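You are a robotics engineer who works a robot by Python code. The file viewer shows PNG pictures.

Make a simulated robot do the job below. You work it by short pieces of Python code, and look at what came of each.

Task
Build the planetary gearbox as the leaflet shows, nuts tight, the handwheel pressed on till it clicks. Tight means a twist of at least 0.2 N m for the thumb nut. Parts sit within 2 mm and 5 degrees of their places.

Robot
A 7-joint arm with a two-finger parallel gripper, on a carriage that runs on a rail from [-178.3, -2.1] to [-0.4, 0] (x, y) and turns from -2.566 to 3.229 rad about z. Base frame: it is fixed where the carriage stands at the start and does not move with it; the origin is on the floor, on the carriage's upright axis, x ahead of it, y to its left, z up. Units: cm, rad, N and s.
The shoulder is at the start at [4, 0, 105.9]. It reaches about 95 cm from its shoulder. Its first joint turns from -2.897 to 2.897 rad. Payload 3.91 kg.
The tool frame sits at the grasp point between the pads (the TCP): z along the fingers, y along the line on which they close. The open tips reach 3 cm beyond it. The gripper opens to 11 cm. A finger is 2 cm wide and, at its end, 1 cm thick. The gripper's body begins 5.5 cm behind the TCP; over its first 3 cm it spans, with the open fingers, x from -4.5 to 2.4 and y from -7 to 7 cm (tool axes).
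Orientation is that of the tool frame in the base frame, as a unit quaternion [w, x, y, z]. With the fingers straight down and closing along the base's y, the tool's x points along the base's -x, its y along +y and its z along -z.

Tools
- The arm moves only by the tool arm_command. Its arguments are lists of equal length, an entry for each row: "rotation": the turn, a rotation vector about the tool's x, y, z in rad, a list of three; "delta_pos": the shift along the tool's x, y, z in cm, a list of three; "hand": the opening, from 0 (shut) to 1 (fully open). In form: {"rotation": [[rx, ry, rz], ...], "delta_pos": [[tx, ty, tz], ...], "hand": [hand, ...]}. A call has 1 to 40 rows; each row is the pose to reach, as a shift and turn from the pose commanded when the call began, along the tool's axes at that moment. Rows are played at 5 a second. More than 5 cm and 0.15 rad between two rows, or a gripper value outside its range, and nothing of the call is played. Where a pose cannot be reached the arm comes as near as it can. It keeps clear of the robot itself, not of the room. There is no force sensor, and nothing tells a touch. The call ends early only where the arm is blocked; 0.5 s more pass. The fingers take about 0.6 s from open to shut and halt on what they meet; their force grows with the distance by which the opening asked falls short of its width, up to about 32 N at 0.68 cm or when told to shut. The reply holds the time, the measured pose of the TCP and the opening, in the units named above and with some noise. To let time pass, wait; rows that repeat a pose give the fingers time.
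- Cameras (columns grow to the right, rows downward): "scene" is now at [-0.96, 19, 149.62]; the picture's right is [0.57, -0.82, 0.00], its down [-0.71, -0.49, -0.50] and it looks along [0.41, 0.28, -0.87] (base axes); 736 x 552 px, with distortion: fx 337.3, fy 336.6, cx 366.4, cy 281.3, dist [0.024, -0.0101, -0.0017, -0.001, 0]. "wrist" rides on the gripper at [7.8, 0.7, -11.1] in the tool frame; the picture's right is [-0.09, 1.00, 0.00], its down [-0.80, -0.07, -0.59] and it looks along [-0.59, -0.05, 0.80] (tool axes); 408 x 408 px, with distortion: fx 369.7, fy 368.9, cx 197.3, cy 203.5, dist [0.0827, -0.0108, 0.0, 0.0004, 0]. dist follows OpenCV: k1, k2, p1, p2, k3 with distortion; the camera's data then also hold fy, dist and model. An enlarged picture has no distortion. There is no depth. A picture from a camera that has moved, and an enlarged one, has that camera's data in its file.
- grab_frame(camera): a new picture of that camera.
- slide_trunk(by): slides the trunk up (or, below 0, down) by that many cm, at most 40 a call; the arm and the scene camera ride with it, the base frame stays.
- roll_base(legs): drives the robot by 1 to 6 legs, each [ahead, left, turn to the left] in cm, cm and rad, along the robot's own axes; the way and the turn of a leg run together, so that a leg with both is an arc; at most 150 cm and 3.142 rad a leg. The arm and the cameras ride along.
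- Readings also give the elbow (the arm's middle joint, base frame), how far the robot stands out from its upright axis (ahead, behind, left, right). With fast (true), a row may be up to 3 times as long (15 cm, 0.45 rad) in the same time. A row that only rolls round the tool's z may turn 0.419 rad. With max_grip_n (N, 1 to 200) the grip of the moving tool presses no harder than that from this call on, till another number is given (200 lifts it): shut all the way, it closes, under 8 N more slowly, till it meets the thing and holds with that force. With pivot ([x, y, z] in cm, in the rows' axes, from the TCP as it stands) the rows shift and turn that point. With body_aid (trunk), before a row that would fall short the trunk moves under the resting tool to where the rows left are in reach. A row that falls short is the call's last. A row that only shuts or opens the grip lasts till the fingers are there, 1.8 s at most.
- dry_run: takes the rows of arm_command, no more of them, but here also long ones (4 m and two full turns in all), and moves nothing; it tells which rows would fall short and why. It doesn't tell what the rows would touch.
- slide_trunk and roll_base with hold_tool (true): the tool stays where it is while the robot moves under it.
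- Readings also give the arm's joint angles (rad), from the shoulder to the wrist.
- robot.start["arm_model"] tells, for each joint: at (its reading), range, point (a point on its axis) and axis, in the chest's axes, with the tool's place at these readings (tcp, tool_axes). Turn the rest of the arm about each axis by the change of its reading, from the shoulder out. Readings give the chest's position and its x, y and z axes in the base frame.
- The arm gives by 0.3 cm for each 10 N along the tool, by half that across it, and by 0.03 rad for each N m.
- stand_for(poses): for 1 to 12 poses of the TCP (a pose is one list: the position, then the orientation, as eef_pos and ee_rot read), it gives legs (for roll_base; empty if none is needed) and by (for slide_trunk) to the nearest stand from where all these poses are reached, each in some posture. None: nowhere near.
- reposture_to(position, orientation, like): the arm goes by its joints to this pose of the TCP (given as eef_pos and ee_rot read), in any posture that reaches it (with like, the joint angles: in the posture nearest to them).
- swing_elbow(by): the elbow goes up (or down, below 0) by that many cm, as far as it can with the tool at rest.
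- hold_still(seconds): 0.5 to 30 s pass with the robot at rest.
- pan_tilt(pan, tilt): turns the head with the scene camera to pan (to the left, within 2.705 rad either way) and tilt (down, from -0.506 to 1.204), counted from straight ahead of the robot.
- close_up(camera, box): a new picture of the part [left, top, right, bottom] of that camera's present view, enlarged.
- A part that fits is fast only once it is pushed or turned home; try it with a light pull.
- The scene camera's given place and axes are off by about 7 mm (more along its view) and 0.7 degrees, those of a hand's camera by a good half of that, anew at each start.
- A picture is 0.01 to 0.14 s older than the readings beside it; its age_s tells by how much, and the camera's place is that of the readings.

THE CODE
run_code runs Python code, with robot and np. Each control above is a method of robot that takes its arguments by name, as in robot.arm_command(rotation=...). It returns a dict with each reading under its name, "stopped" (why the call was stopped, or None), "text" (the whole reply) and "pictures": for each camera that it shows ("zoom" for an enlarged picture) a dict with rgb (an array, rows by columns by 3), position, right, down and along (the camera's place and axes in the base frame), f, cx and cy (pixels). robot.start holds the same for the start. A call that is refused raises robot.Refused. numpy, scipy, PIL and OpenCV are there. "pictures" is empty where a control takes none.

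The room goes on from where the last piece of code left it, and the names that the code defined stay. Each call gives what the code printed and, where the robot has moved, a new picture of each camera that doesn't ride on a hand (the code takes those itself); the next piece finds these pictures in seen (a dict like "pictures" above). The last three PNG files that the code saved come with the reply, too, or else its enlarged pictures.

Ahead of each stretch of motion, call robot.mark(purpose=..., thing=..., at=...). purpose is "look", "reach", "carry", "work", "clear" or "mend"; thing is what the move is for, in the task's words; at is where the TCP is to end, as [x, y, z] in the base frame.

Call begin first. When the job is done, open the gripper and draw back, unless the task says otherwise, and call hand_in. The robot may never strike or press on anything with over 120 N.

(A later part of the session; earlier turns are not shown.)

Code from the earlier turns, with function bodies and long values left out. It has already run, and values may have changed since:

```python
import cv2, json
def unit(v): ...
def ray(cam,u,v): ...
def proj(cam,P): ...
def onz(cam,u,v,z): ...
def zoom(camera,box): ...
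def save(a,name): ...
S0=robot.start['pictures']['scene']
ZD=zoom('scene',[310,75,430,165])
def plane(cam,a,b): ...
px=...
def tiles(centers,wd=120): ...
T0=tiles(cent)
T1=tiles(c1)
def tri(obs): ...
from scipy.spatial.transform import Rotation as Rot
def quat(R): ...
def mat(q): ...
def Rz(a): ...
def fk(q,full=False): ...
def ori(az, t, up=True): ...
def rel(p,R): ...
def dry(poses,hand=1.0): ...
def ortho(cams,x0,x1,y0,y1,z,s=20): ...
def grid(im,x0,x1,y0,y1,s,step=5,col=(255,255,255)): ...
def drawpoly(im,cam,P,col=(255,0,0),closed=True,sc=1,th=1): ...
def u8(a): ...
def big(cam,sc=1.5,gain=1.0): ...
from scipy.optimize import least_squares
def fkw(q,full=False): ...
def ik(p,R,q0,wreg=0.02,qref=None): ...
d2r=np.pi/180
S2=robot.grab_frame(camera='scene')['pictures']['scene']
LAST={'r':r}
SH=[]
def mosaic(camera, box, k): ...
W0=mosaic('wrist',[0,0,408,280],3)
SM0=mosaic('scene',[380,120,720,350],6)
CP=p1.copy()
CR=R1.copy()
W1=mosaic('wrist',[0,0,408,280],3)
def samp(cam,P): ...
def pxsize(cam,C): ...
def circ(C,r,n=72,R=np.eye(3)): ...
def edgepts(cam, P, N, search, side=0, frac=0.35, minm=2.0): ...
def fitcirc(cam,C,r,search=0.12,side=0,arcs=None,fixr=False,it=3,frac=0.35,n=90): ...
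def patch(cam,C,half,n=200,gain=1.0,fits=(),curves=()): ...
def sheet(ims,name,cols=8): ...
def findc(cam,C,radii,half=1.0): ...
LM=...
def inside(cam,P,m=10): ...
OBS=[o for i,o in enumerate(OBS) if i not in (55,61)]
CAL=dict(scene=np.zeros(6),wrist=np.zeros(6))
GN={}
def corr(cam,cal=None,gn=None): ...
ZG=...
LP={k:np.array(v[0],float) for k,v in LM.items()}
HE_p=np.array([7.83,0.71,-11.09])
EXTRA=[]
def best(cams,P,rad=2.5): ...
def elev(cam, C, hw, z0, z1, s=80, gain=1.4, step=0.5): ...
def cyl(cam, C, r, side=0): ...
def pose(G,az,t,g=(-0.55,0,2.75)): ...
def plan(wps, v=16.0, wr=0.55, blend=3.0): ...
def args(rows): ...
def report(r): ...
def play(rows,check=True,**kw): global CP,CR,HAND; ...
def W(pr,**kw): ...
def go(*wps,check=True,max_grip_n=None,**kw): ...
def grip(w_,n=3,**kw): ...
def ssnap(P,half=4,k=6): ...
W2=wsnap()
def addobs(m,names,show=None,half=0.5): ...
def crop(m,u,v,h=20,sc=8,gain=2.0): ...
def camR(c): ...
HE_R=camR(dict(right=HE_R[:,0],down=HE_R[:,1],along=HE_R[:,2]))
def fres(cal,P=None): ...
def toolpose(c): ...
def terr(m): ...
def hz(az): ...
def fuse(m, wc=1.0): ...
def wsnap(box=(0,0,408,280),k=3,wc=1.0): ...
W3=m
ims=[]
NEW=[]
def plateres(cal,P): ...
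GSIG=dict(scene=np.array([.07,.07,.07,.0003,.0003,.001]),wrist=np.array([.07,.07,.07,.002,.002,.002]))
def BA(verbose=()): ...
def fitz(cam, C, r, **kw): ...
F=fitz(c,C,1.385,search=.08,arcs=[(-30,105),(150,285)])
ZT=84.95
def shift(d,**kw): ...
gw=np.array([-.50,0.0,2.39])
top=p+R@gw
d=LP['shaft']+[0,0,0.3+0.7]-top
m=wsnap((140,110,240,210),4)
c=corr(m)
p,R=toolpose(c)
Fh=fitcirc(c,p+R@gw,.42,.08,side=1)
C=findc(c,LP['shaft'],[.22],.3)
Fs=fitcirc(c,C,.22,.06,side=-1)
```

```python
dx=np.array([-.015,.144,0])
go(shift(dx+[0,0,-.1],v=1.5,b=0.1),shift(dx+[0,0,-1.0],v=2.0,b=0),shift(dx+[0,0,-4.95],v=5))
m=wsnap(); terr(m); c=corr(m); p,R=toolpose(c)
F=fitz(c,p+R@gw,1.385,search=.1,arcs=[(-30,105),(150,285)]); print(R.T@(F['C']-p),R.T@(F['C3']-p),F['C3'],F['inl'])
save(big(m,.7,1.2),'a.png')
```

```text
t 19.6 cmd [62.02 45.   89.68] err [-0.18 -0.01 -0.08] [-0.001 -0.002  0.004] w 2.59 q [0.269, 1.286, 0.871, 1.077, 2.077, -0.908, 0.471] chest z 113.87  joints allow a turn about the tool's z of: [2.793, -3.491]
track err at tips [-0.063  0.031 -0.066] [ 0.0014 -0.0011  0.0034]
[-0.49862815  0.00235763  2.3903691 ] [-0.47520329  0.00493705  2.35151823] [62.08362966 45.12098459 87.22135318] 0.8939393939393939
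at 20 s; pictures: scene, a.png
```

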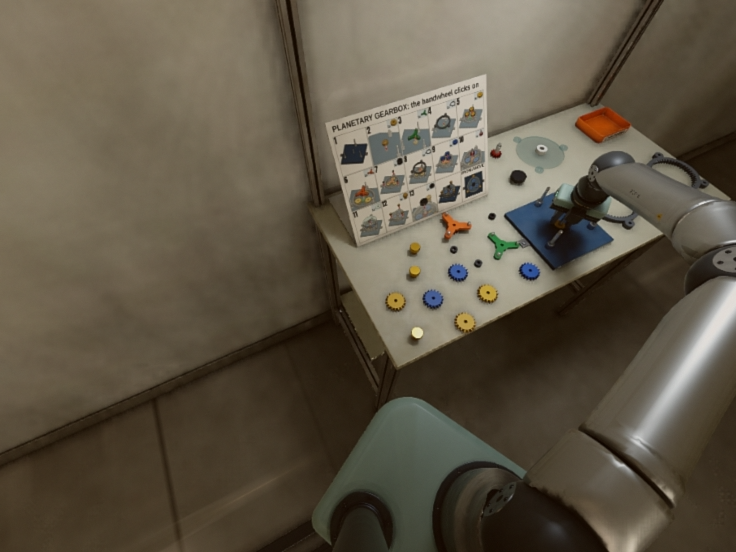

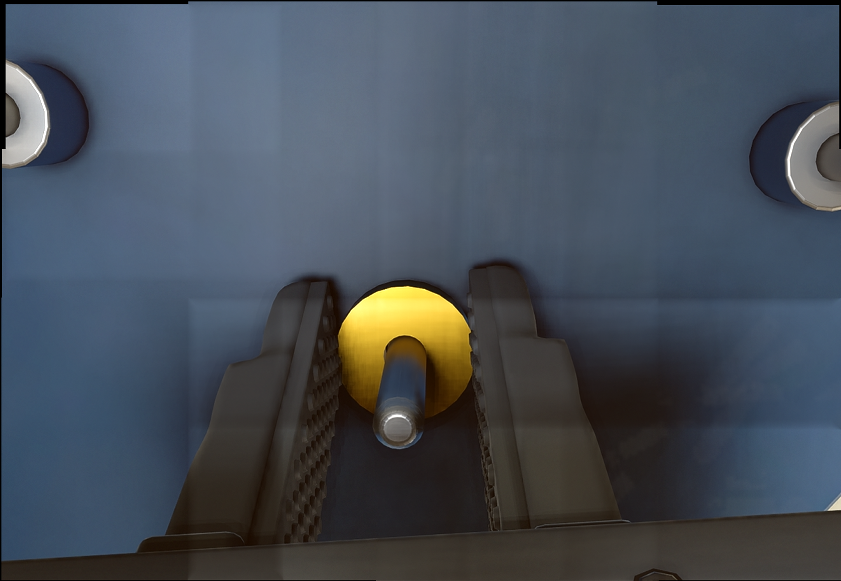

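```python
def fitpins(cam,C,az0,zp,R=3.78,which=(0,1,2),half=.4):
    out={}
    for i in which:
        P=np.r_[(C+R*hz(az0+120*i))[:2],zp]
        if not inside(cam,circ(P,.5)): continue
        Q=findc(cam,P,[.22],half); out[i]=fitcirc(cam,Q,.22,.06,side=-1)
    return out
obs=[]
for q in (W1,W2,W0):
    c=corr(q); F=fitpins(c,LP['green'],217,86.9,which=(0,),half=.6)[0]; obs.append((c,*F['uv']))
P,e=tri(obs); v=P-LP['green']; print(P,e,np.hypot(*v[:2]),np.degrees(np.arctan2(v[1],v[0]))%360)
ga=np.degrees(np.arctan2(v[1],v[0]))%360-180; PINH=P[2]-LP['green'][2]
Gg=LP['green']-2.55*hz(ga); Gg[2]=ZT+0.09+np.sin(15*d2r)
TIP=(0,0,3.0)
robot.mark(purpose='clear',thing='brass washer',at=(CP+[0,0,8]).tolist())
grip(3.5,2)
robot.mark(purpose='reach',thing='green carrier',at=pose(Gg,ga,15,TIP)[0].tolist())
go(shift([0,0,8.6],v=14,b=2.5),W(pose(np.r_[(Gg+3*hz(-10))[:2],95.3],ga,15,TIP)),W(pose(Gg+[0,0,3.5],ga,15,TIP),v=12),blend=3)
m=wsnap(); terr(m); save(big(m,.8,1.2),'a.png')
```

```text
[42.19110578 44.55431698 86.92269553] [[0.0, 0.0], [0.4, -0.1], [0.1, -0.0]] 3.7458146315317706 217.22523737114645
t 20.4 cmd [62.02 45.   89.68] err [-0.22  0.02 -0.04] [-0.001 -0.002  0.004] w 3.5 q [0.269, 1.285, 0.871, 1.079, 2.077, -0.908, 0.471] chest z 113.87  joints allow a turn about the tool's z of: [2.793, -3.491]
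t 23.4 cmd [42.53 44.81 91.7 ] err [-0.03  0.1   0.04] [-0.003 -0.002  0.001] w 3.5 q [0.232, 0.955, 0.808, 1.766, 1.915, -0.703, 1.108] chest z 113.88  joints allow a turn about the tool's z of: [2.443, -4.189]
track err at tips [-0.035  0.055  0.01 ] [-0.0053 -0.0016 -0.0017]
at 23 s; pictures: scene, a.png
```

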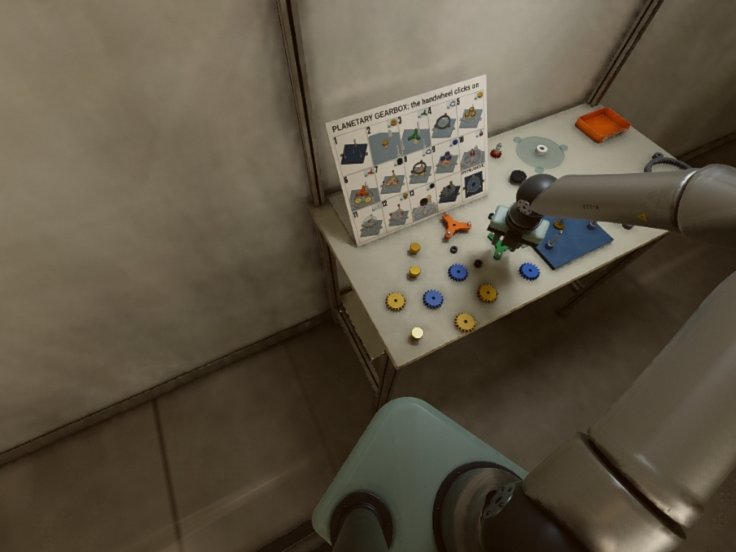

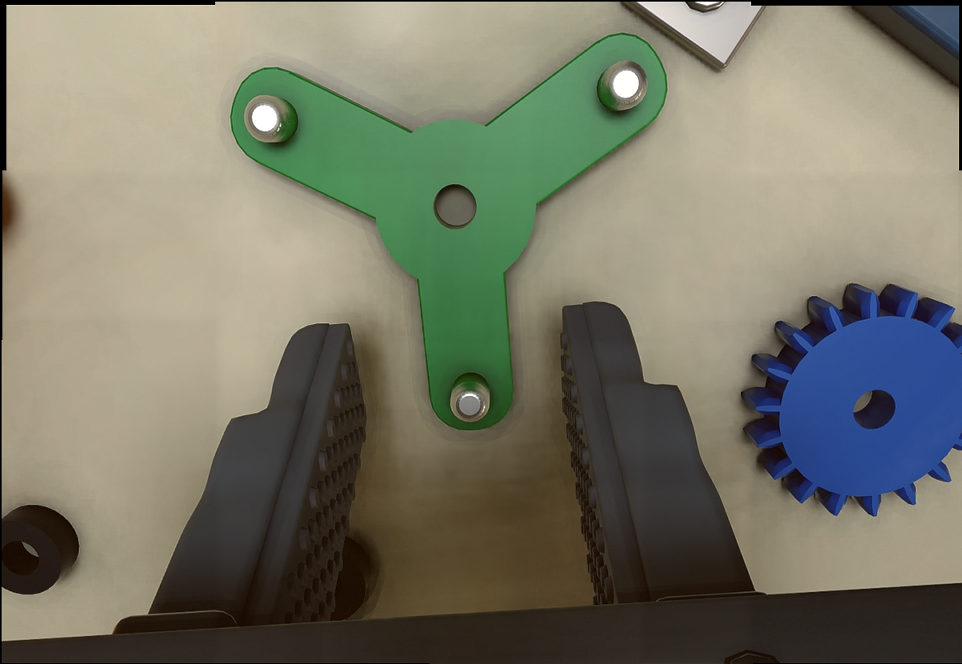

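```python
addobs(m,['green','b3','s2']); BA([m['grp'],'green','shaft','s3']); terr(m)
c=corr(m); Fp=fitpins(c,LP['green'],217.2,LP['green'][2]+PINH,3.75)
for i,F in Fp.items(): v=F['C']-LP['green']; print(i,np.hypot(*v[:2]).round(3),(np.degrees(np.arctan2(v[1],v[0]))%120).round(2),round(F['r'],3),round(F['inl'],2))
Gg=LP['green']-2.55*hz(ga); Gg[2]=ZT+0.10+np.sin(15*d2r)
go(W(pose(Gg,ga,15,TIP),v=5))
grip(0.0)
SA=np.degrees(np.arctan2(*(LP['shaft']-LP['topA'])[[1,0]])); print('plate azimuth',SA)
gg=CR.T@(LP['green']-CP); print(gg)   # top of the hole in the tool frame
robot.mark(purpose='carry',thing='green carrier',at=pose(np.r_[LP['shaft'][:2],87.92],SA,15,gg)[0].tolist())
Ph=LP['shaft']-2.2*hz(SA); Ph[2]=94.3
go(shift([0,0,8.8],v=12,b=3),W(pose(Ph+[-4,-1,.5],SA,15,gg)),W(pose(Ph,SA,15,gg),v=7),blend=3)
m=wsnap(); terr(m); save(big(m,.8,1.2),'a.png')
```

```text
green [-0.092 -0.02   0.   ] 0.424 1.0
b3 [-0.079 -0.035  0.   ] 0.425 1.0
s2 [ 0.478 -0.201  0.   ] 0.346 0.48
rms 0.49 max 3.0 scene [ 0.0633  0.4224 -0.0172  0.0008  0.0061 -0.007 ] wrist [ 0.301   0.1019  0.3827  0.0064 -0.0105 -0.0017]
W11 [ 0.6363 -0.0907  0.1086  0.0088  0.033  -0.    ]
green [45.099 46.864 85.815] [0.05 0.05 0.1 ]
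s3 [36.459 44.848 85.826] [0.05 0.05 0.1 ]
shaft [62.139 45.154 91.09 ] [0.06 0.05 0.1 ]
track err at tips [0.106 0.097 0.229] [ 0.0035  0.0314 -0.0017]
0 3.81 97.1 0.21 0.99
1 3.803 97.5 0.222 1.0
2 3.805 96.53 0.226 1.0
t 25.2 cmd [42.45 44.85 88.21] err [-0.1  -0.04 -0.13] [-0.004  0.     0.   ] w 3.5 q [0.197, 1.005, 0.749, 1.759, 1.848, -0.653, 1.166] chest z 113.88  joints allow a turn about the tool's z of: [2.443, -4.189]
t 26.2 cmd [42.45 44.85 88.21] err [-0.11 -0.04 -0.13] [-0.004  0.     0.   ] w 1.69 q [0.199, 1.005, 0.749, 1.759, 1.848, -0.653, 1.164] chest z 113.88  joints allow a turn about the tool's z of: [2.443, -4.189]
plate azimuth 30.551944872794678
[ 2.59417758 -0.          3.17084091]
t 29.0 cmd [57.38 42.34 96.69] err [-0.01 -0.14 -0.08] [-0.003  0.001  0.001] w 1.69 q [0.349, 1.052, 0.867, 1.379, 2.105, -0.894, 0.733] chest z 113.88  joints allow a turn about the tool's z of: [2.618, -3.84]
track err at tips [-0.04  -0.053 -0.06 ] [-0.0027 -0.     -0.0005]
at 29 s; pictures: scene, a.png
```

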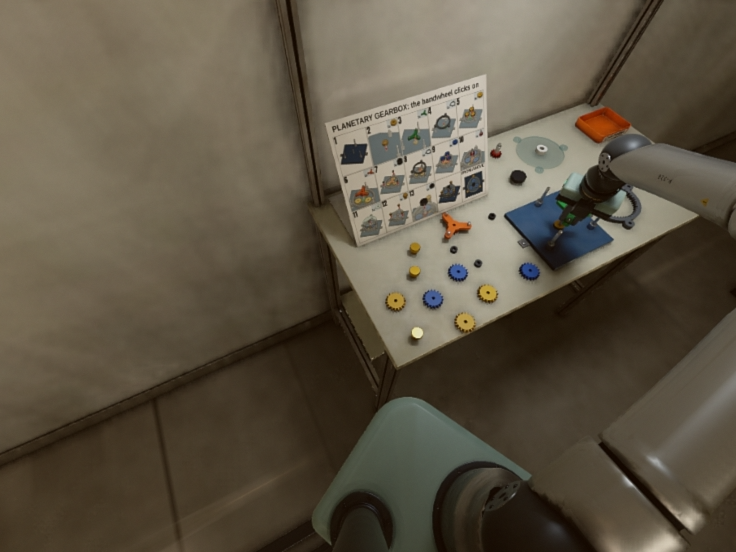

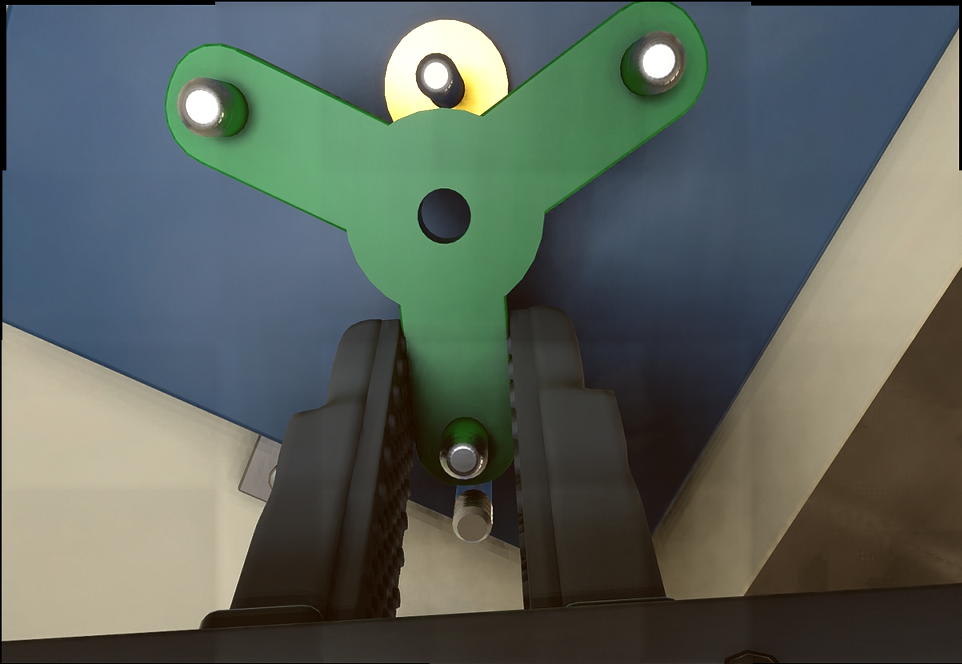

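```python
Wg=SH[11]; OBS=[o for o in OBS if not(o['lm']=='s2' and o['cam'] is Wg)]; GN[Wg['grp']]=np.zeros(6)
def addobs(m,names,show=None,half=0.5,mininl=0.7):
    c=corr(m)
    for k in names:
        radii=LM[k][1]
        if not inside(c,circ(LP[k],radii[0]*1.2),4): print(k,'outside'); continue
        C=findc(c,LP[k],radii,half); F=fitcirc(c,C,radii[0],0.08,side=LM[k][2] if len(LM[k])>2 else 1)
        ok=F is not None and F['inl']>=mininl and abs(F['r']/radii[0]-1)<.12
        if F is not None: print(k,(F['C']-LP[k]).round(3),round(F['r'],3),round(F['inl'],2),'' if ok else 'REJECTED')
        if ok: OBS.append(dict(lm=k,cam=m,uv=F['uv'],r=F['r'],inl=F['inl'],sig=max(0.3 if len(LM[k])==2 else .5,m['f']/3000)))
        if show is not None and F is not None: show.append(patch(c,F['C'],1.0,120,1.3,[F]))
LM['shaft']=(None,[.22],-1)
for s_ in 'ABC': LM['top'+s_]=(None,[.30],-1)
BA([Wg['grp'],'shaft'])
addobs(m,['shaft','topA']); BA([Wg['grp'],m['grp'],'green','shaft','s3','topA']); terr(Wg); terr(m)
c=corr(Wg); Fp=fitpins(c,LP['green'],217.2,LP['green'][2]+PINH,3.75)
print([np.hypot(*(F['C']-LP['green'])[:2]).round(3) for F in Fp.values()])
RP=np.mean([np.hypot(*(F['C']-LP['green'])[:2]) for F in Fp.values()])
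def pnp(c,model,uvs,C0,yaw0,sig=0.5,tiltsig=0.05,zsig=0.3):
    f=lambda x:np.r_[((proj(c,x[:3]+model@(Rot.from_rotvec([x[4],x[5],0]).as_matrix()@Rz(x[3])).T)-uvs)/sig).ravel(),x[4:]/tiltsig,(x[2]-C0[2])/zsig]
    s=least_squares(f,np.r_[C0,yaw0,0,0]); return s.x,np.abs(s.fun).max()
def carrier(m,C,az0,half=.4):
    c=corr(m); Fh=fitcirc(c,findc(c,C,[.42,1.6],half),.42,.07,side=1); Fp=fitpins(c,Fh['C'],az0,C[2]+PINH,RP); Fp={i:F for i,F in Fp.items() if F['inl']>.6}
    model=np.array([[0,0,0]]+[RP*hz(120*i)+[0,0,PINH] for i in Fp]); x,e=pnp(c,model,np.array([Fh['uv']]+[F['uv'] for F in Fp.values()]),Fh['C'],az0*d2r)
    print('carrier',x[:3].round(3),'yaw',np.degrees(x[3]).round(2),'tilt',np.degrees(x[4:]).round(2),'res',e.round(1),list(Fp)); return x
p,R=toolpose(corr(m)); x=carrier(m,p+R@gg,SA+180); print(R.T@(x[:3]-p))
```

```text
rms 0.34 max 2.3 scene [ 0.1127  0.4439  0.0807  0.0015  0.0065 -0.007 ] wrist [ 0.2011  0.1244  0.3866  0.0078 -0.0047 -0.0005]
W11 [ 0.0467  0.0051 -0.0204  0.0002 -0.0007 -0.0002]
shaft [62.158 45.109 91.148] [0.06 0.05 0.1 ]
shaft [-0.053  0.12   0.   ] 0.222 1.0 
topA [-0.092  0.097  0.   ] 0.297 0.97 
rms 0.34 max 2.4 scene [ 0.1073  0.4396  0.0699  0.0016  0.0064 -0.0073] wrist [ 0.1973  0.1213  0.3861  0.0076 -0.0045 -0.0007]
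W11 [ 0.0401  0.0219 -0.0092  0.0004 -0.0006 -0.    ]
W12 [ 0.0281 -0.0754 -0.0523 -0.0009 -0.0005  0.0002]
green [45.137 46.83  85.885] [0.04 0.04 0.09]
s3 [36.484 44.814 85.934] [0.04 0.04 0.08]
shaft [62.138 45.131 91.178] [0.05 0.04 0.09]
topA [55.003 40.916 92.952] [0.04 0.04 0.08]
track err at tips [ 0.014  0.083 -0.002] [-0.0049 -0.0022 -0.0018]
track err at tips [-0.005 -0.143 -0.113] [-0.0036 -0.0005 -0.0003]
[np.float64(3.754), np.float64(3.74), np.float64(3.738)]
carrier [60.243 43.909 94.28 ] yaw 210.78 tilt [-0.39  0.53] res 1.3 [0, 1, 2]
[ 2.62969043 -0.01180255  3.08084549]
at 29 s; pictures: none, as the robot has not moved
```

```python
ZT=84.99; gg=R.T@(x[:3]-p)
def through(m,hole,tip,rt=.22,show=True,half=.3):
    # offset of the held part's hole from the tip that shows through it
    c=corr(m); Fh=fitcirc(c,findc(c,hole,[.42],.25),.42,.06,side=1)
    o=c['position']; Hc=o+(Fh['C']-o)*(tip[2]-o[2])/(Fh['C'][2]-o[2]); best=None
    C=findc(c,tip,[rt],half); v=(Hc-C)[:2]; dd=np.linalg.norm(v); a=np.degrees(np.arctan2(v[1],v[0])); rh=.42*(tip[2]-o[2])/(Fh['C'][2]-o[2])-.05
    cs=(dd*dd+rt*rt-rh*rh)/(2*dd*rt+1e-9); hw=np.degrees(np.arccos(np.clip(cs,-1,.7)))
    Fs=fitcirc(c,C,rt,.035,side=-1,arcs=[(a-hw,a+hw)],fixr=True)
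    off=(Fh['C']-Fs['C']); print('hole-tip',off.round(3),'inl',round(Fh['inl'],2),round(Fs['inl'],2))
    if show: save(patch(c,Fs['C'],.8,300,1.2,[Fh,Fs]),'t.png')
    return off*[1,1,0]
tgt=LP['shaft']+[0,0,.88+.2]
go(W(pose(tgt+[0,0,.8],SA,15,gg),v=5),W(pose(tgt,SA,15,gg),v=2.5),blend=.6)
m=wsnap((135,40,235,140),4); terr(m); p,R=toolpose(corr(m)); off=through(m,p+R@gg,LP['shaft'])
```

```text
t 30.2 cmd [59.27 43.42 94.55] err [ 0.04  0.07 -0.08] [-0.003  0.001  0.001] w 1.68 q [0.309, 1.126, 0.852, 1.267, 2.098, -0.908, 0.691] chest z 113.88  joints allow a turn about the tool's z of: [2.618, -3.665]
track err at tips [-0.015 -0.02  -0.032] [-0.003  -0.0012  0.0017]
hole-tip [ 0.017 -0.025  1.046] inl 1.0 1.0
at 30 s; pictures: scene, t.png
```

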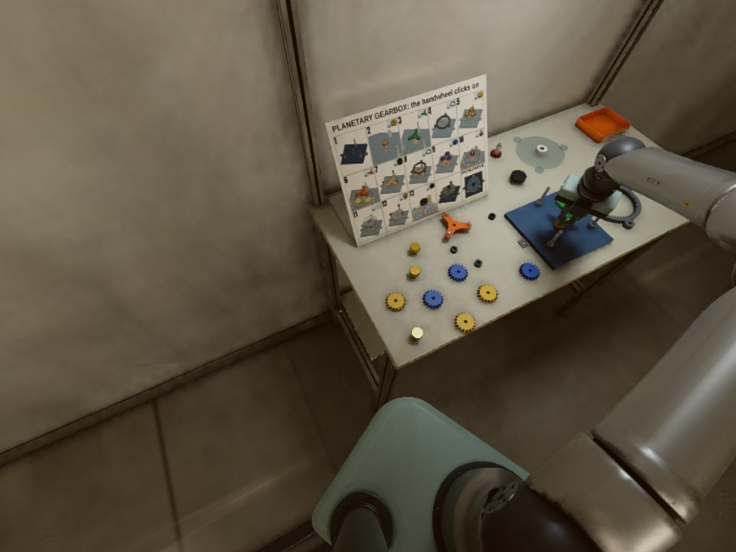

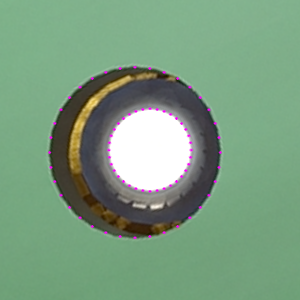

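```python
dz=88.03-tgt[2]
go(shift(-off+[0,0,-1.0],v=2.2,b=0),shift(-off+[0,0,dz],v=4.5))
m=wsnap(); terr(m); p,R=toolpose(corr(m)); x=carrier(m,p+R@gg,SA+180); print(R.T@(x[:3]-p),gg)
robot.mark(purpose='clear',thing='green carrier',at=(CP+[0,0,8]).tolist())
grip(2.8,3)
m=wsnap(); x=carrier(m,np.r_[LP['shaft'][:2],87.93],SA+180); save(big(m,.6,1.2),'a.png')
def box(x0,x1,y0,y1,z0,z1): return np.array([[x0,y0,z0],[x1,y0,z0],[x1,y1,z0],[x0,y1,z0],[x0,y0,z0],[x0,y0,z1],[x1,y0,z1],[x1,y0,z0],[x1,y0,z1],[x1,y1,z1],[x1,y1,z0],[x1,y1,z1],[x0,y1,z1],[x0,y1,z0],[x0,y1,z1],[x0,y0,z1]],float)
s=ssnap(CP+CR@[0,0,-11],17,5); c=corr(s); im=big(s,1.3,1.8)
for b,col in ((box(-2.4,2.4,-5,5,-5.5,-11.5),(255,0,0)),(box(-4.5,-2.4,-1.5,1.5,-7,-11.5),(0,255,0)),(box(6.5,9.5,-2,2,-10.5,-13.5),(0,255,255))):
    drawpoly(im,c,CP+b@CR.T,col,False,1.3)
for zz,rr in ((-13.5,3.5),(-20.5,3.5)): drawpoly(im,c,CP+circ([0,0,zz],rr)@CR.T,(255,255,0),True,1.3)
save(im,'b.png')
```

```text
t 32.1 cmd [59.25 43.45 90.33] err [-0.14  0.15  0.09] [-0.005  0.     0.001] w 1.68 q [0.288, 1.185, 0.813, 1.257, 2.061, -0.853, 0.717] chest z 113.88  joints allow a turn about the tool's z of: [2.618, -3.665]
track err at tips [-0.037  0.082  0.014] [-0.0042 -0.0009 -0.0015]
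carrier [62.082 45.232 88.039] yaw 210.63 tilt [-0.28  0.84] res 0.3 [0, 1, 2]
[ 2.6242283  -0.01028546  3.08087897] [ 2.62969043 -0.01180255  3.08084549]
t 33.0 cmd [59.25 43.45 90.33] err [-0.15  0.14  0.08] [-0.003  0.001  0.001] w 2.79 q [0.29, 1.185, 0.813, 1.26, 2.059, -0.852, 0.719] chest z 113.88  joints allow a turn about the tool's z of: [2.618, -3.665]
carrier [62.082 45.226 87.946] yaw 210.6 tilt [-0.36  0.66] res 0.6 [0, 1, 2]
at 33 s; pictures: scene, a.png, b.png
```

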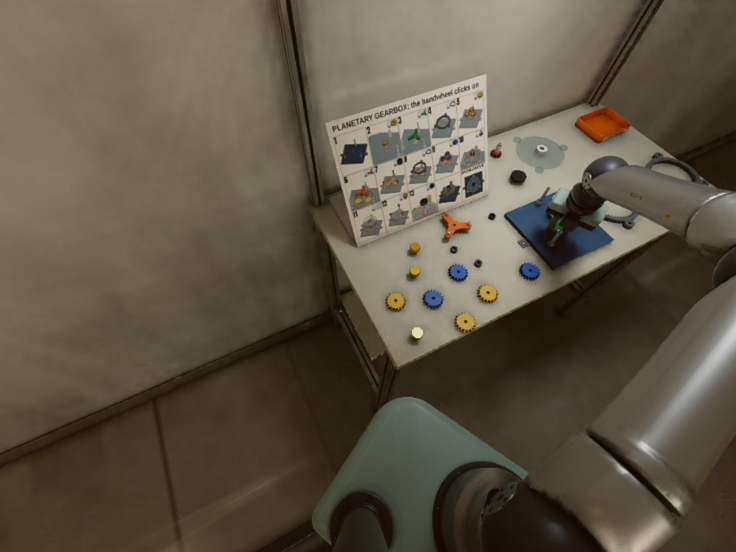

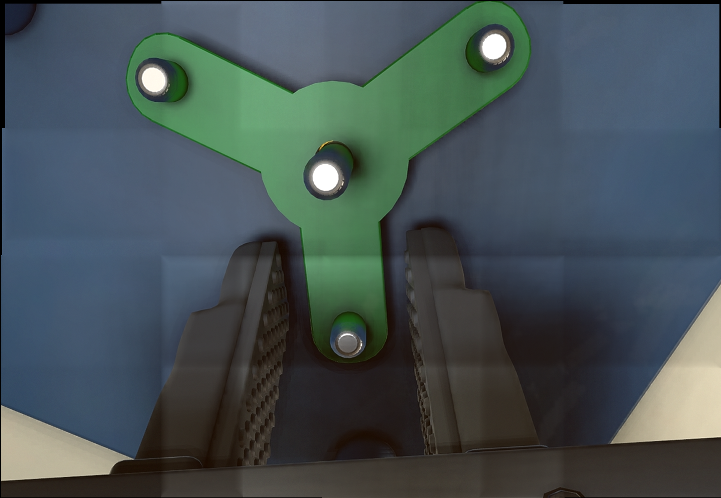

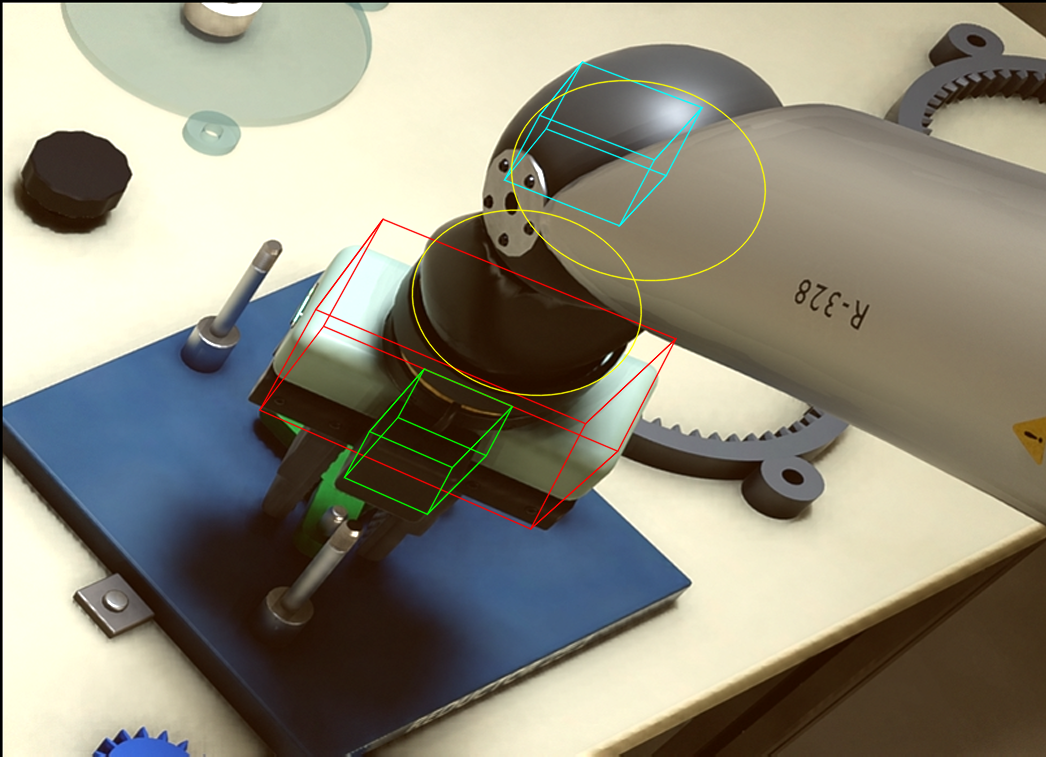

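```python
ZG1=87.94
S0['name']='scene'; S0['grp']='T0'; S2['name']='scene'; S2['grp']='SM0'
a,b=corr(S0),corr(S2)
LEAF=[tri([(a,*u),(b,*v)])[0] for u,v in (((228,286),(357,247)),((342,176),(488,197)),((279,48),(486,75)),((103,161),(325,122)))]
print(np.round(LEAF,1))
cT=corr(T0['lid']); cS=corr(SM0); ims=[]
for zz in (86.9,87.3,87.7):
    out=[]
    for c in (cT,corr(T1['lid']),cS):
        C0=onz(a,363,143.3,zz); az=np.degrees(np.arctan2(*(C0-c['position'])[[1,0]]))
        F=fitcirc(c,C0,2.13,.35,arcs=[(az-85,az+85)],it=1); out.append(np.r_[F['C'][:2],F['r']].round(2))
    print(zz,out)
ims=[patch(cS,onz(a,363,143.3,87.3),3.2,330,2.0),patch(cS,onz(a,332,130,86.2),3.2,330,1.4),patch(cS,np.r_[LP['lid'][:2],85.4],10.5,330,1.4)]
print(onz(a,363,143.3,87.3),onz(a,332,130,86.2),LP['lid'])
cz=corr(dict(ZD,name='scene',grp='T0'))
for n,u,v,zz in (('red base',203,492,86.25),('wheel top',487,622,87.3),('lid ear near',640,512,85.4),('lid ear',336,310,85.4),('lid ear',749,249,85.4)): print(n,onz(cz,u/1.5,v/1.5,zz).round(2))
print({k:LP[k].round(2) for k in ('r1a','r1b','r1c','r2a','r2b','r2c')})
sheet(ims,'a.png')
```

```text
[[ 11.5  64.1  83.4]
 [ 44.   56.2  95. ]
 [ 51.8  77.1 112. ]
 [ 11.2  78.7 110.8]]
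86.9 [array([64.22, 64.66,  2.22]), array([64.19, 64.63,  2.23]), array([64.22, 64.65,  2.23])]
87.3 [array([63.8 , 64.37,  2.21]), array([63.82, 64.37,  2.21]), array([63.8 , 64.38,  2.21])]
87.7 [array([63.38, 64.07,  2.19]), array([63.45, 64.11,  2.2 ]), array([63.38, 64.1 ,  2.2 ])]
[63.79913486 64.34797205 87.3       ] [64.42893123 75.68713592 86.2       ] [78.38026532 71.07662869 86.66718828]
red base [64.77 75.95 86.25]
wheel top [63.83 64.38 87.3 ]
lid ear near [72.93 64.85 85.4 ]
lid ear [75.7  78.88 85.4 ]
lid ear [86.56 69.5  85.4 ]
{'r1a': array([76.64, 51.46, 86.25]), 'r1b': array([80.18, 37.55, 86.25]), 'r1c': array([90.45, 47.57, 86.25]), 'r2a': array([98.12, 44.25, 86.25]), 'r2b': array([109.28,  53.27,  86.25]), 'r2c': array([111.51,  39.1 ,  86.25])}
at 33 s; pictures: a.png
```

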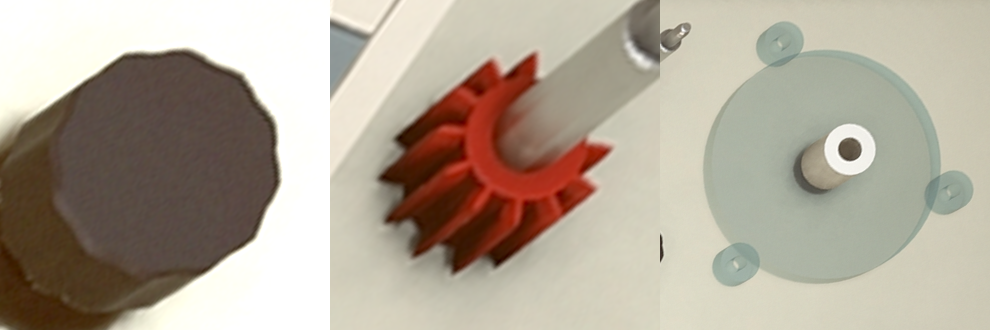

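```python
def sdbox(P,lo,hi):
    lo=np.array(lo,float); hi=np.array(hi,float); q=np.abs(P-(lo+hi)/2)-(hi-lo)/2; return np.linalg.norm(np.maximum(q,0),axis=1)+np.minimum(q.max(1),0)
def sdcyl(P,c,r,z0,z1,rin=0):
    rr=np.hypot(P[:,0]-c[0],P[:,1]-c[1]); q=np.c_[np.maximum(rr-r,rin-rr) if rin else rr-r,np.abs(P[:,2]-(z0+z1)/2)-(z1-z0)/2]; return np.linalg.norm(np.maximum(q,0),axis=1)+np.minimum(q.max(1),0)
CYL=lambda c,r,z0,z1,rin=0:(lambda P:sdcyl(P,np.array(c),r,z0,z1,rin))
def sdleaf(P):
    n=unit([0,-26.5,14.7]); d=(P-[0,63.2,85])@n
    return np.max([d,P[:,0]-52.3,11.2-P[:,0],P[:,2]-112],0)
def sdring(c,z0,az):
    fs=[CYL(c,7.32,z0,z0+1.27,5.83)]+[CYL(np.array(c[:2])+8.28*hz(az+120*i)[:2],1.24,z0,z0+1.27) for i in range(3)]
    return lambda P:np.min([f(P) for f in fs],0)
C0=LP['shaft'].copy(); R1C=np.mean([LP[k] for k in('r1a','r1b','r1c')],0); R2C=np.mean([LP[k] for k in('r2a','r2b','r2c')],0)
WH=np.array([63.9,64.45,87.2]); RED=np.array([64.55,75.75,86.25]); LID=LP['lid'].copy()
ENV=dict(table=lambda P:sdbox(P,[4.5,30.8,81],[113.5,84,ZT]),wall=lambda P:83.5-P[:,1],plate=lambda P:sdbox(P,[52,35,84],[72.3,55.3,86.36]),leaf=sdleaf,
  shaft=CYL(C0,.39,86,91.2),green=CYL(C0,4.6,87,89.0),wheel=CYL(WH,2.25,85,87.25),red=lambda P:np.minimum(sdcyl(P,RED,1.7,85,86.3),sdcyl(P,RED,.7,85,90.1)),
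  lid=lambda P:np.minimum(sdcyl(P,LID,9.5,85,85.42),sdcyl(P,LID,1.56,85,86.7)),ring1=sdring(R1C,ZT,14.3),ring2=sdring(R2C,ZT,189),
  orange=CYL(LP['orange'],4.6,85,88.4),tray=lambda P:sdbox(P,[96,64,85],[112,80,89.5]))
for s_ in 'ABC': ENV['stud'+s_]=(lambda c:(lambda P:np.minimum(sdcyl(P,c,.39,86,92.97),sdcyl(P,c,.9,86,87.95))))(LP['top'+s_].copy())
for k in('b1','b2','b3','y1','y2','y3'): ENV[k]=CYL(LP[k].copy(),2.5,85,86.2)
for k in('s1','s2','s3'): ENV[k]=CYL(LP[k].copy(),.94,85,85.95)
NUT={k:onz(a,*px[k],87.6) for k in('nut1','nut2','nut3')}
for k,v in NUT.items(): ENV[k]=CYL(v,1.45,85,88)
def boxpts(x0,x1,y0,y1,z0,z1,st=.35):
    g=np.meshgrid(*[np.linspace(a_,b_,max(2,int(abs(b_-a_)/st)+1)) for a_,b_ in((x0,x1),(y0,y1),(z0,z1))],indexing='ij'); P=np.stack(g,-1); m=np.ones(P.shape[:3],bool); m[1:-1,1:-1,1:-1]=False; return P[m]
_body=np.vstack([boxpts(-2.4,2.4,-5.4,5.4,-10,-5.5),boxpts(-4.5,-2.4,-1.7,1.7,-10.2,-6.3),boxpts(5.5,10.5,-2.5,3.5,-15,-9.5,.8)]+[circ([0,0,z_],4.0 if z_>-18 else 4.4,40) for z_ in np.arange(-23,-10,.6)])
def handpts(w_):
    f=[]
    for s in(-1,1): f+=[boxpts(-1,1,s*w_/2,s*(w_/2+1.05),1.0,3,.25),boxpts(-1,1,s*w_/2,s*(w_/2+1.6),-5.5,1.0,.4)]
    return np.vstack(f)
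_a=np.linspace(0,2*np.pi,120,endpoint=False)
RINGPTS=np.vstack([circ([0,0,z_],r_,150) for r_ in(5.83,6.6,7.32) for z_ in(0,-.63,-1.27)]+[circ(8.28*hz(120*i)+[0,0,z_],r_,30) for i in range(3) for z_ in(0,-.63,-1.27) for r_ in(1.24,.6)])
def qnow(): return np.array(LAST['r']['joint angles'])
def check(rows,held=None,skip=(),q=None,verbose=True,lim=1.5):
    q=qnow() if q is None else q; worst={}; Q=[]; wmax=0; emax=0
    for i,(p,R,w_) in enumerate(rows):
        q,e=ik(p,R,q,wreg=0.05); Q.append(q); pts=fkw(q,True)[2]; wmax=max(wmax,np.linalg.norm(p-20.5*R[:,2]-pts[1])); emax=max(emax,e)
        parts=dict(fingers=(p+handpts(w_)@R.T,0),body=(p+_body@R.T,0),arm=(np.vstack([np.linspace(pts[1],pts[3],25),np.linspace(pts[3],pts[5],25)]),np.r_[np.full(25,6.5),np.linspace(6,4.4,25)]))
        if held is not None: parts['held']=(p+held@R.T,0)
        for pn,(P,rad) in parts.items():
            for en,f in ENV.items():
                if en in skip or (pn,en) in skip: continue
                d=(f(P)-rad).min()
                if d<worst.get((pn,en),(9,))[0]: worst[(pn,en)]=(d,i)
    Q=np.array(Q)
    if verbose: print(len(rows),'rows; stretch %.2f ikerr %.2f'%(wmax,emax),'q6',Q[:,5].min().round(2),Q[:,5].max().round(2),'q5',Q[:,4].min().round(2),Q[:,4].max().round(2),'|',', '.join('%s-%s %.2f@%d'%(*k,*v) for k,v in sorted(worst.items(),key=lambda kv:kv[1][0]) if v[0]<lim))
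    return Q
COR=(-1,0,3.0)
Gw=np.r_[WH[:2],85.7]
wp=[shift([0,0,7.5],v=13,b=2.5),W(pose(Gw+[-1.5,-1.5,9],47,36,COR),w=6.2),W(pose(Gw+[0,0,3.6],47,40,COR),v=10)]
rows=plan(wp+[W(pose(Gw,47,40,COR))]); check(rows); print(robot.dry_run(**args(rows[:40]))['text'])
```

```text
15 rows; stretch 73.21 ikerr 0.00 q6 -0.94 -0.59 q5 1.95 2.11 | fingers-green -0.65@0, fingers-table 0.71@14, fingers-wheel 0.85@13, body-studC 1.00@14
every row is in reach
at 33 s; pictures: scene
```

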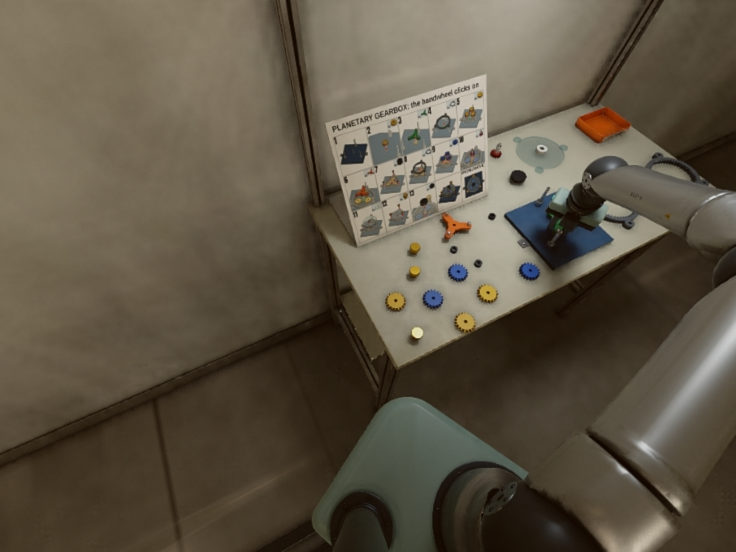

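```python
robot.mark(purpose='reach',thing='handwheel',at=pose(Gw,44,40,COR)[0].tolist())
rows=plan([shift([0,0,8.0],v=13,b=2.0),W(pose(Gw+[-2,-3.5,10],44,36,COR),w=6.2),W(pose(Gw+[0,0,6.5],44,40,COR),v=10)]); check(rows,skip=['green']); play(rows)
m=wsnap(); terr(m); save(big(m,.8,1.3),'a.png')
```

```text
13 rows; stretch 72.66 ikerr 0.00 q6 -0.96 -0.67 q5 1.93 2.13 | 
t 36.2 cmd [63.06 63.64 95.14] err [-0.01  0.09 -0.14] [-0.003  0.006  0.002] w 6.19 q [-0.065, 1.414, 0.881, 0.634, 1.936, -0.675, 0.468] chest z 113.88  joints allow a turn about the tool's z of: [2.618, -3.491]
track err at tips [-0.054  0.072 -0.089] [-0.0042  0.0042  0.002 ]
at 36 s; pictures: scene, a.png
```

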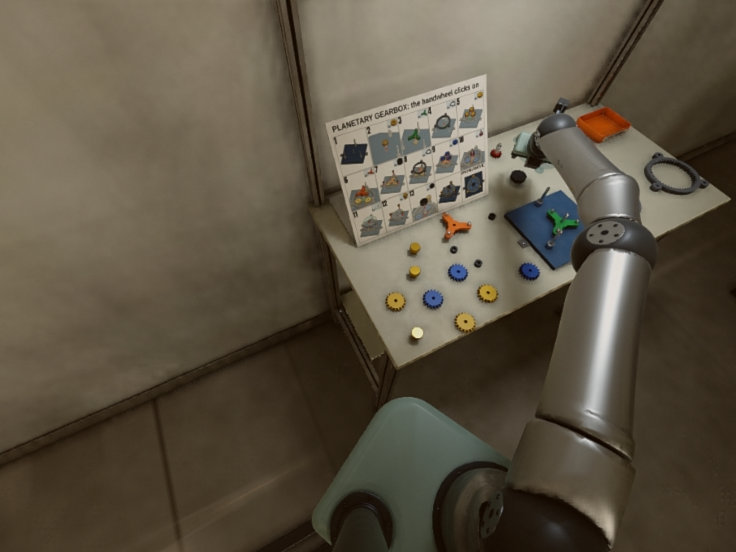

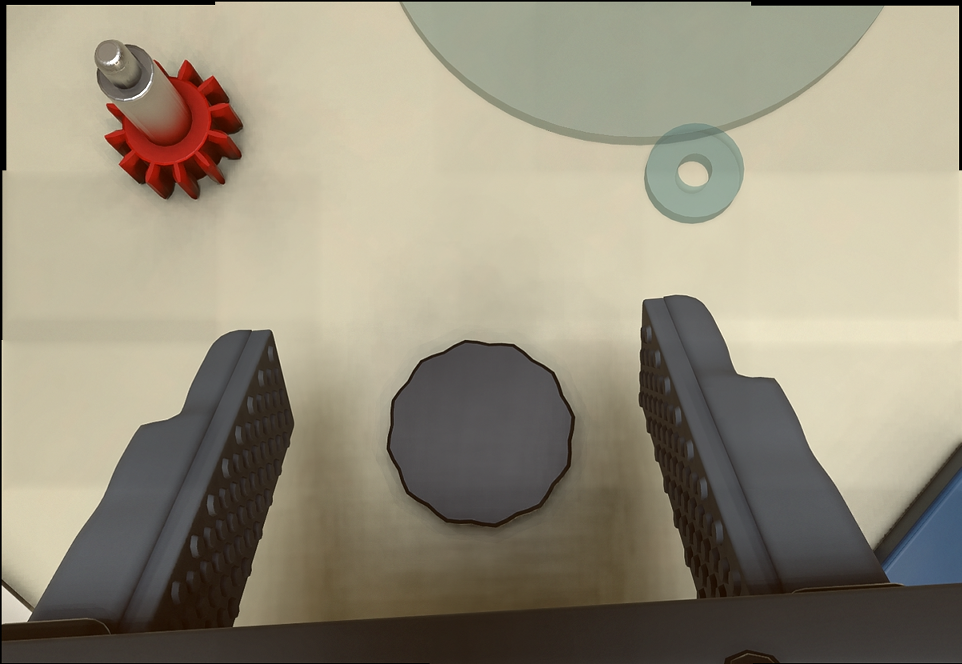

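```python
c=corr(m); cS=corr(SM0); cT=corr(T0['lid']); mW=m
def knob(c,C,r=2.15,n=12,arcs=None,search=.25):
    a=np.linspace(0,2*np.pi,240,endpoint=False) if arcs is None else np.linspace(arcs[0],arcs[1],120)*d2r
    for it in range(2):
        N=np.c_[np.cos(a),np.sin(a),0*a]; d=edgepts(c,C+r*N,N,search,1,frac=.5); k=np.isfinite(d)
        A=np.c_[N[:,:2],a*0+1,np.cos(n*a),np.sin(n*a)][k]; s=least_squares(lambda x:A@x-d[k],np.zeros(5),loss='cauchy',f_scale=.02).x
        C=C+np.r_[s[:2],0]; r+=s[2]; search=.12
    return C,r,np.hypot(*s[3:]),np.degrees(np.arctan2(s[4],s[3]))/n%(360/n)
Cw,rw,amp,ph=knob(c,findc(c,WH,[2.15],.8)); print(Cw,rw,amp,ph)
o=[(c,*proj(c,Cw)[0])]
for cc in (cS,cT):
    az=np.degrees(np.arctan2(*(WH-cc['position'])[[1,0]])); Q=knob(cc,WH.copy(),arcs=(az-88,az+88)); print(Q); o.append((cc,*proj(cc,Q[0])[0]))
WH,e=tri(o); print('wheel',WH,e)
cz=corr(dict(ZD,name='scene',grp='T0'))
print('red tip',tri([(c,109/.8,52/.8),(cz,194/1.5,391.5/1.5)]),'shoulder',tri([(c,124.5/.8,72/.8),(cz,196/1.5,419/1.5)]),'gear',tri([(c,168/.8,121/.8),(cz,202/1.5,487/1.5)]))
print('lid ear',tri([(c,694.5/.8,170.5/.8),(cz,640/1.5,512/1.5)]))
Gw=np.r_[WH[:2]-0.1*hz(44)[:2],85.65]
rows=plan([W(pose(Gw,44,40,COR),v=6)]); check(rows,skip=['green'])
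```

```text
[64.02206479 64.61898831 87.2       ] 2.215492720377761 0.046037785495781226 19.580553449765922
(array([63.9212381 , 64.44822089, 87.2       ]), np.float64(2.2042842456484695), np.float64(0.04497548008138907), np.float64(19.604336872061012))
(array([63.90875565, 64.44582368, 87.2       ]), np.float64(2.2056017823054166), np.float64(0.04328065953887282), np.float64(19.514175201490453))
wheel [64.06208492 64.58368609 87.04722032] [[3.1, 0.5], [-0.7, -0.3], [-0.5, -0.1]]
red tip (array([65.09856615, 76.27358019, 89.4178713 ]), [[2.3, 1.6], [-0.7, -0.7]]) shoulder (array([65.08508239, 76.30696943, 88.50542323]), [[3.5, 2.3], [-1.2, -1.1]]) gear (array([65.09786957, 76.27839018, 86.11397454]), [[1.2, 0.7], [-0.5, -0.3]])
lid ear (array([72.98879688, 64.94371797, 85.31316538]), [[2.4, -0.2], [-1.0, 0.2]])
6 rows; stretch 73.33 ikerr 0.00 q6 -0.66 -0.61 q5 1.92 1.93 | fingers-table 0.66@5, fingers-wheel 0.83@5, body-studC 1.16@5
at 36 s; pictures: none, as the robot has not moved
```

```python
RED=np.array([65.12,76.27,86.2])
play(rows); r=grip(0.0)
m=wsnap((110,90,280,260),2.4); c=corr(m); p,R=toolpose(c); Cw=knob(c,findc(c,WH,[2.15],.6)); print(Cw,R.T@(Cw[0]-p))
if not 4.0<r['grip_width']<4.6: raise RuntimeError('grip')
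Gn=np.array([44.0,47.5,85.68])
robot.mark(purpose='carry',thing='handwheel',at=pose(Gn,44,40,COR)[0].tolist())
held=(np.vstack([circ(WH*[1,1,0]+[0,0,z_],2.25,30) for z_ in(85,86,87)])-CP)@CR
rows=plan([W(pose(Gw+[-.5,0,4.5],44,40,COR),v=9),W(pose([56,59,91.5],44,40,COR)),W(pose([49,51,91],44,40,COR)),W(pose(Gn+[0,0,3],44,40,COR),b=2),W(pose(Gn,44,40,COR),v=5)])
check([(p,R,4.4) for p,R,_ in rows],held,skip=['wheel'])
```

```text
t 37.8 cmd [63.15 63.71 88.59] err [ 0.04 -0.07  0.1 ] [0.006 0.    0.002] w 6.19 q [-0.084, 1.52, 0.862, 0.576, 1.906, -0.595, 0.475] chest z 113.89  joints allow a turn about the tool's z of: [2.618, -3.491]
t 38.8 cmd [63.15 63.71 88.59] err [ 0.03 -0.06  0.07] [ 0.005 -0.    -0.001] w 4.33 q [-0.084, 1.52, 0.862, 0.578, 1.906, -0.595, 0.476] chest z 113.88  joints allow a turn about the tool's z of: [2.618, -3.491]
(array([64.10889103, 64.61546443, 87.04722032]), np.float64(2.231049711869052), np.float64(0.04702529908139443), np.float64(18.843928436386115)) [0.05279634 0.00009211 2.05256736]
15 rows; stretch 73.08 ikerr 0.00 q6 -0.66 -0.42 q5 0.8 1.91 | held-table 0.04@14, fingers-table 0.69@14
at 39 s; pictures: scene, 336_zoom.png
```

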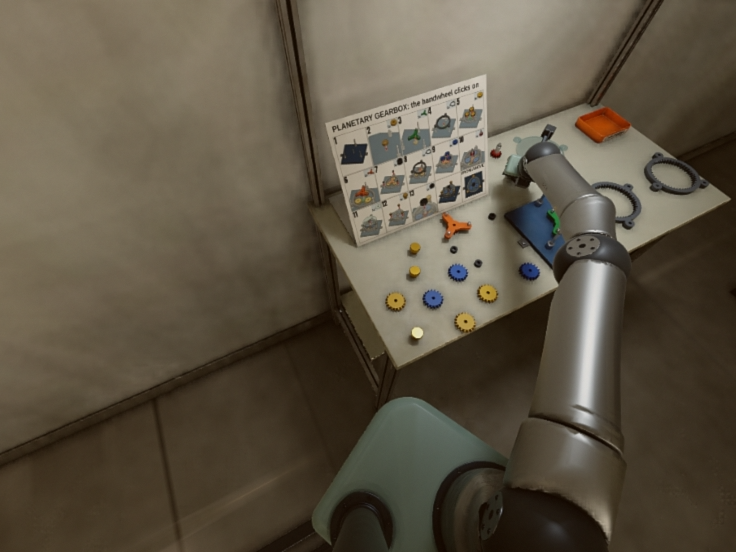

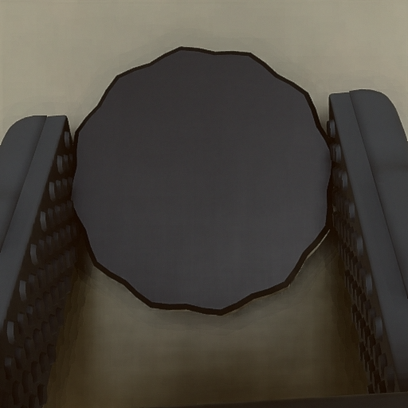

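```python
gwh=R.T@(Cw[0]-p)
play(rows)
m=wsnap((110,90,280,260),2.4); terr(m); c=corr(m); p,R=toolpose(c); Cw=knob(c,p+R@gwh); print(Cw,R.T@(Cw[0]-p))
s=ssnap(np.array([44,47.5,86.]),5); save(np.hstack([big(m,550/408,1.5),big(s,1,1.8)]),'a.png')
```

```text
t 42.2 cmd [43.16 46.69 88.62] err [ 0.24 -0.25  0.01] [ 0.    -0.002 -0.   ] w 4.33 q [0.218, 1.002, 0.716, 1.962, 0.775, -0.613, 2.037] chest z 113.86  joints allow a turn about the tool's z of: [1.92, -6.283]
track err at tips [ 0.106 -0.161 -0.001] [-0.0012 -0.0008  0.0002]
(array([44.24911889, 47.46814399, 87.08163165]), np.float64(2.2373153568442827), np.float64(0.04108163614270119), np.float64(19.151173529641525)) [0.04897267 0.0075111  2.04937447]
at 42 s; pictures: scene, a.png
```

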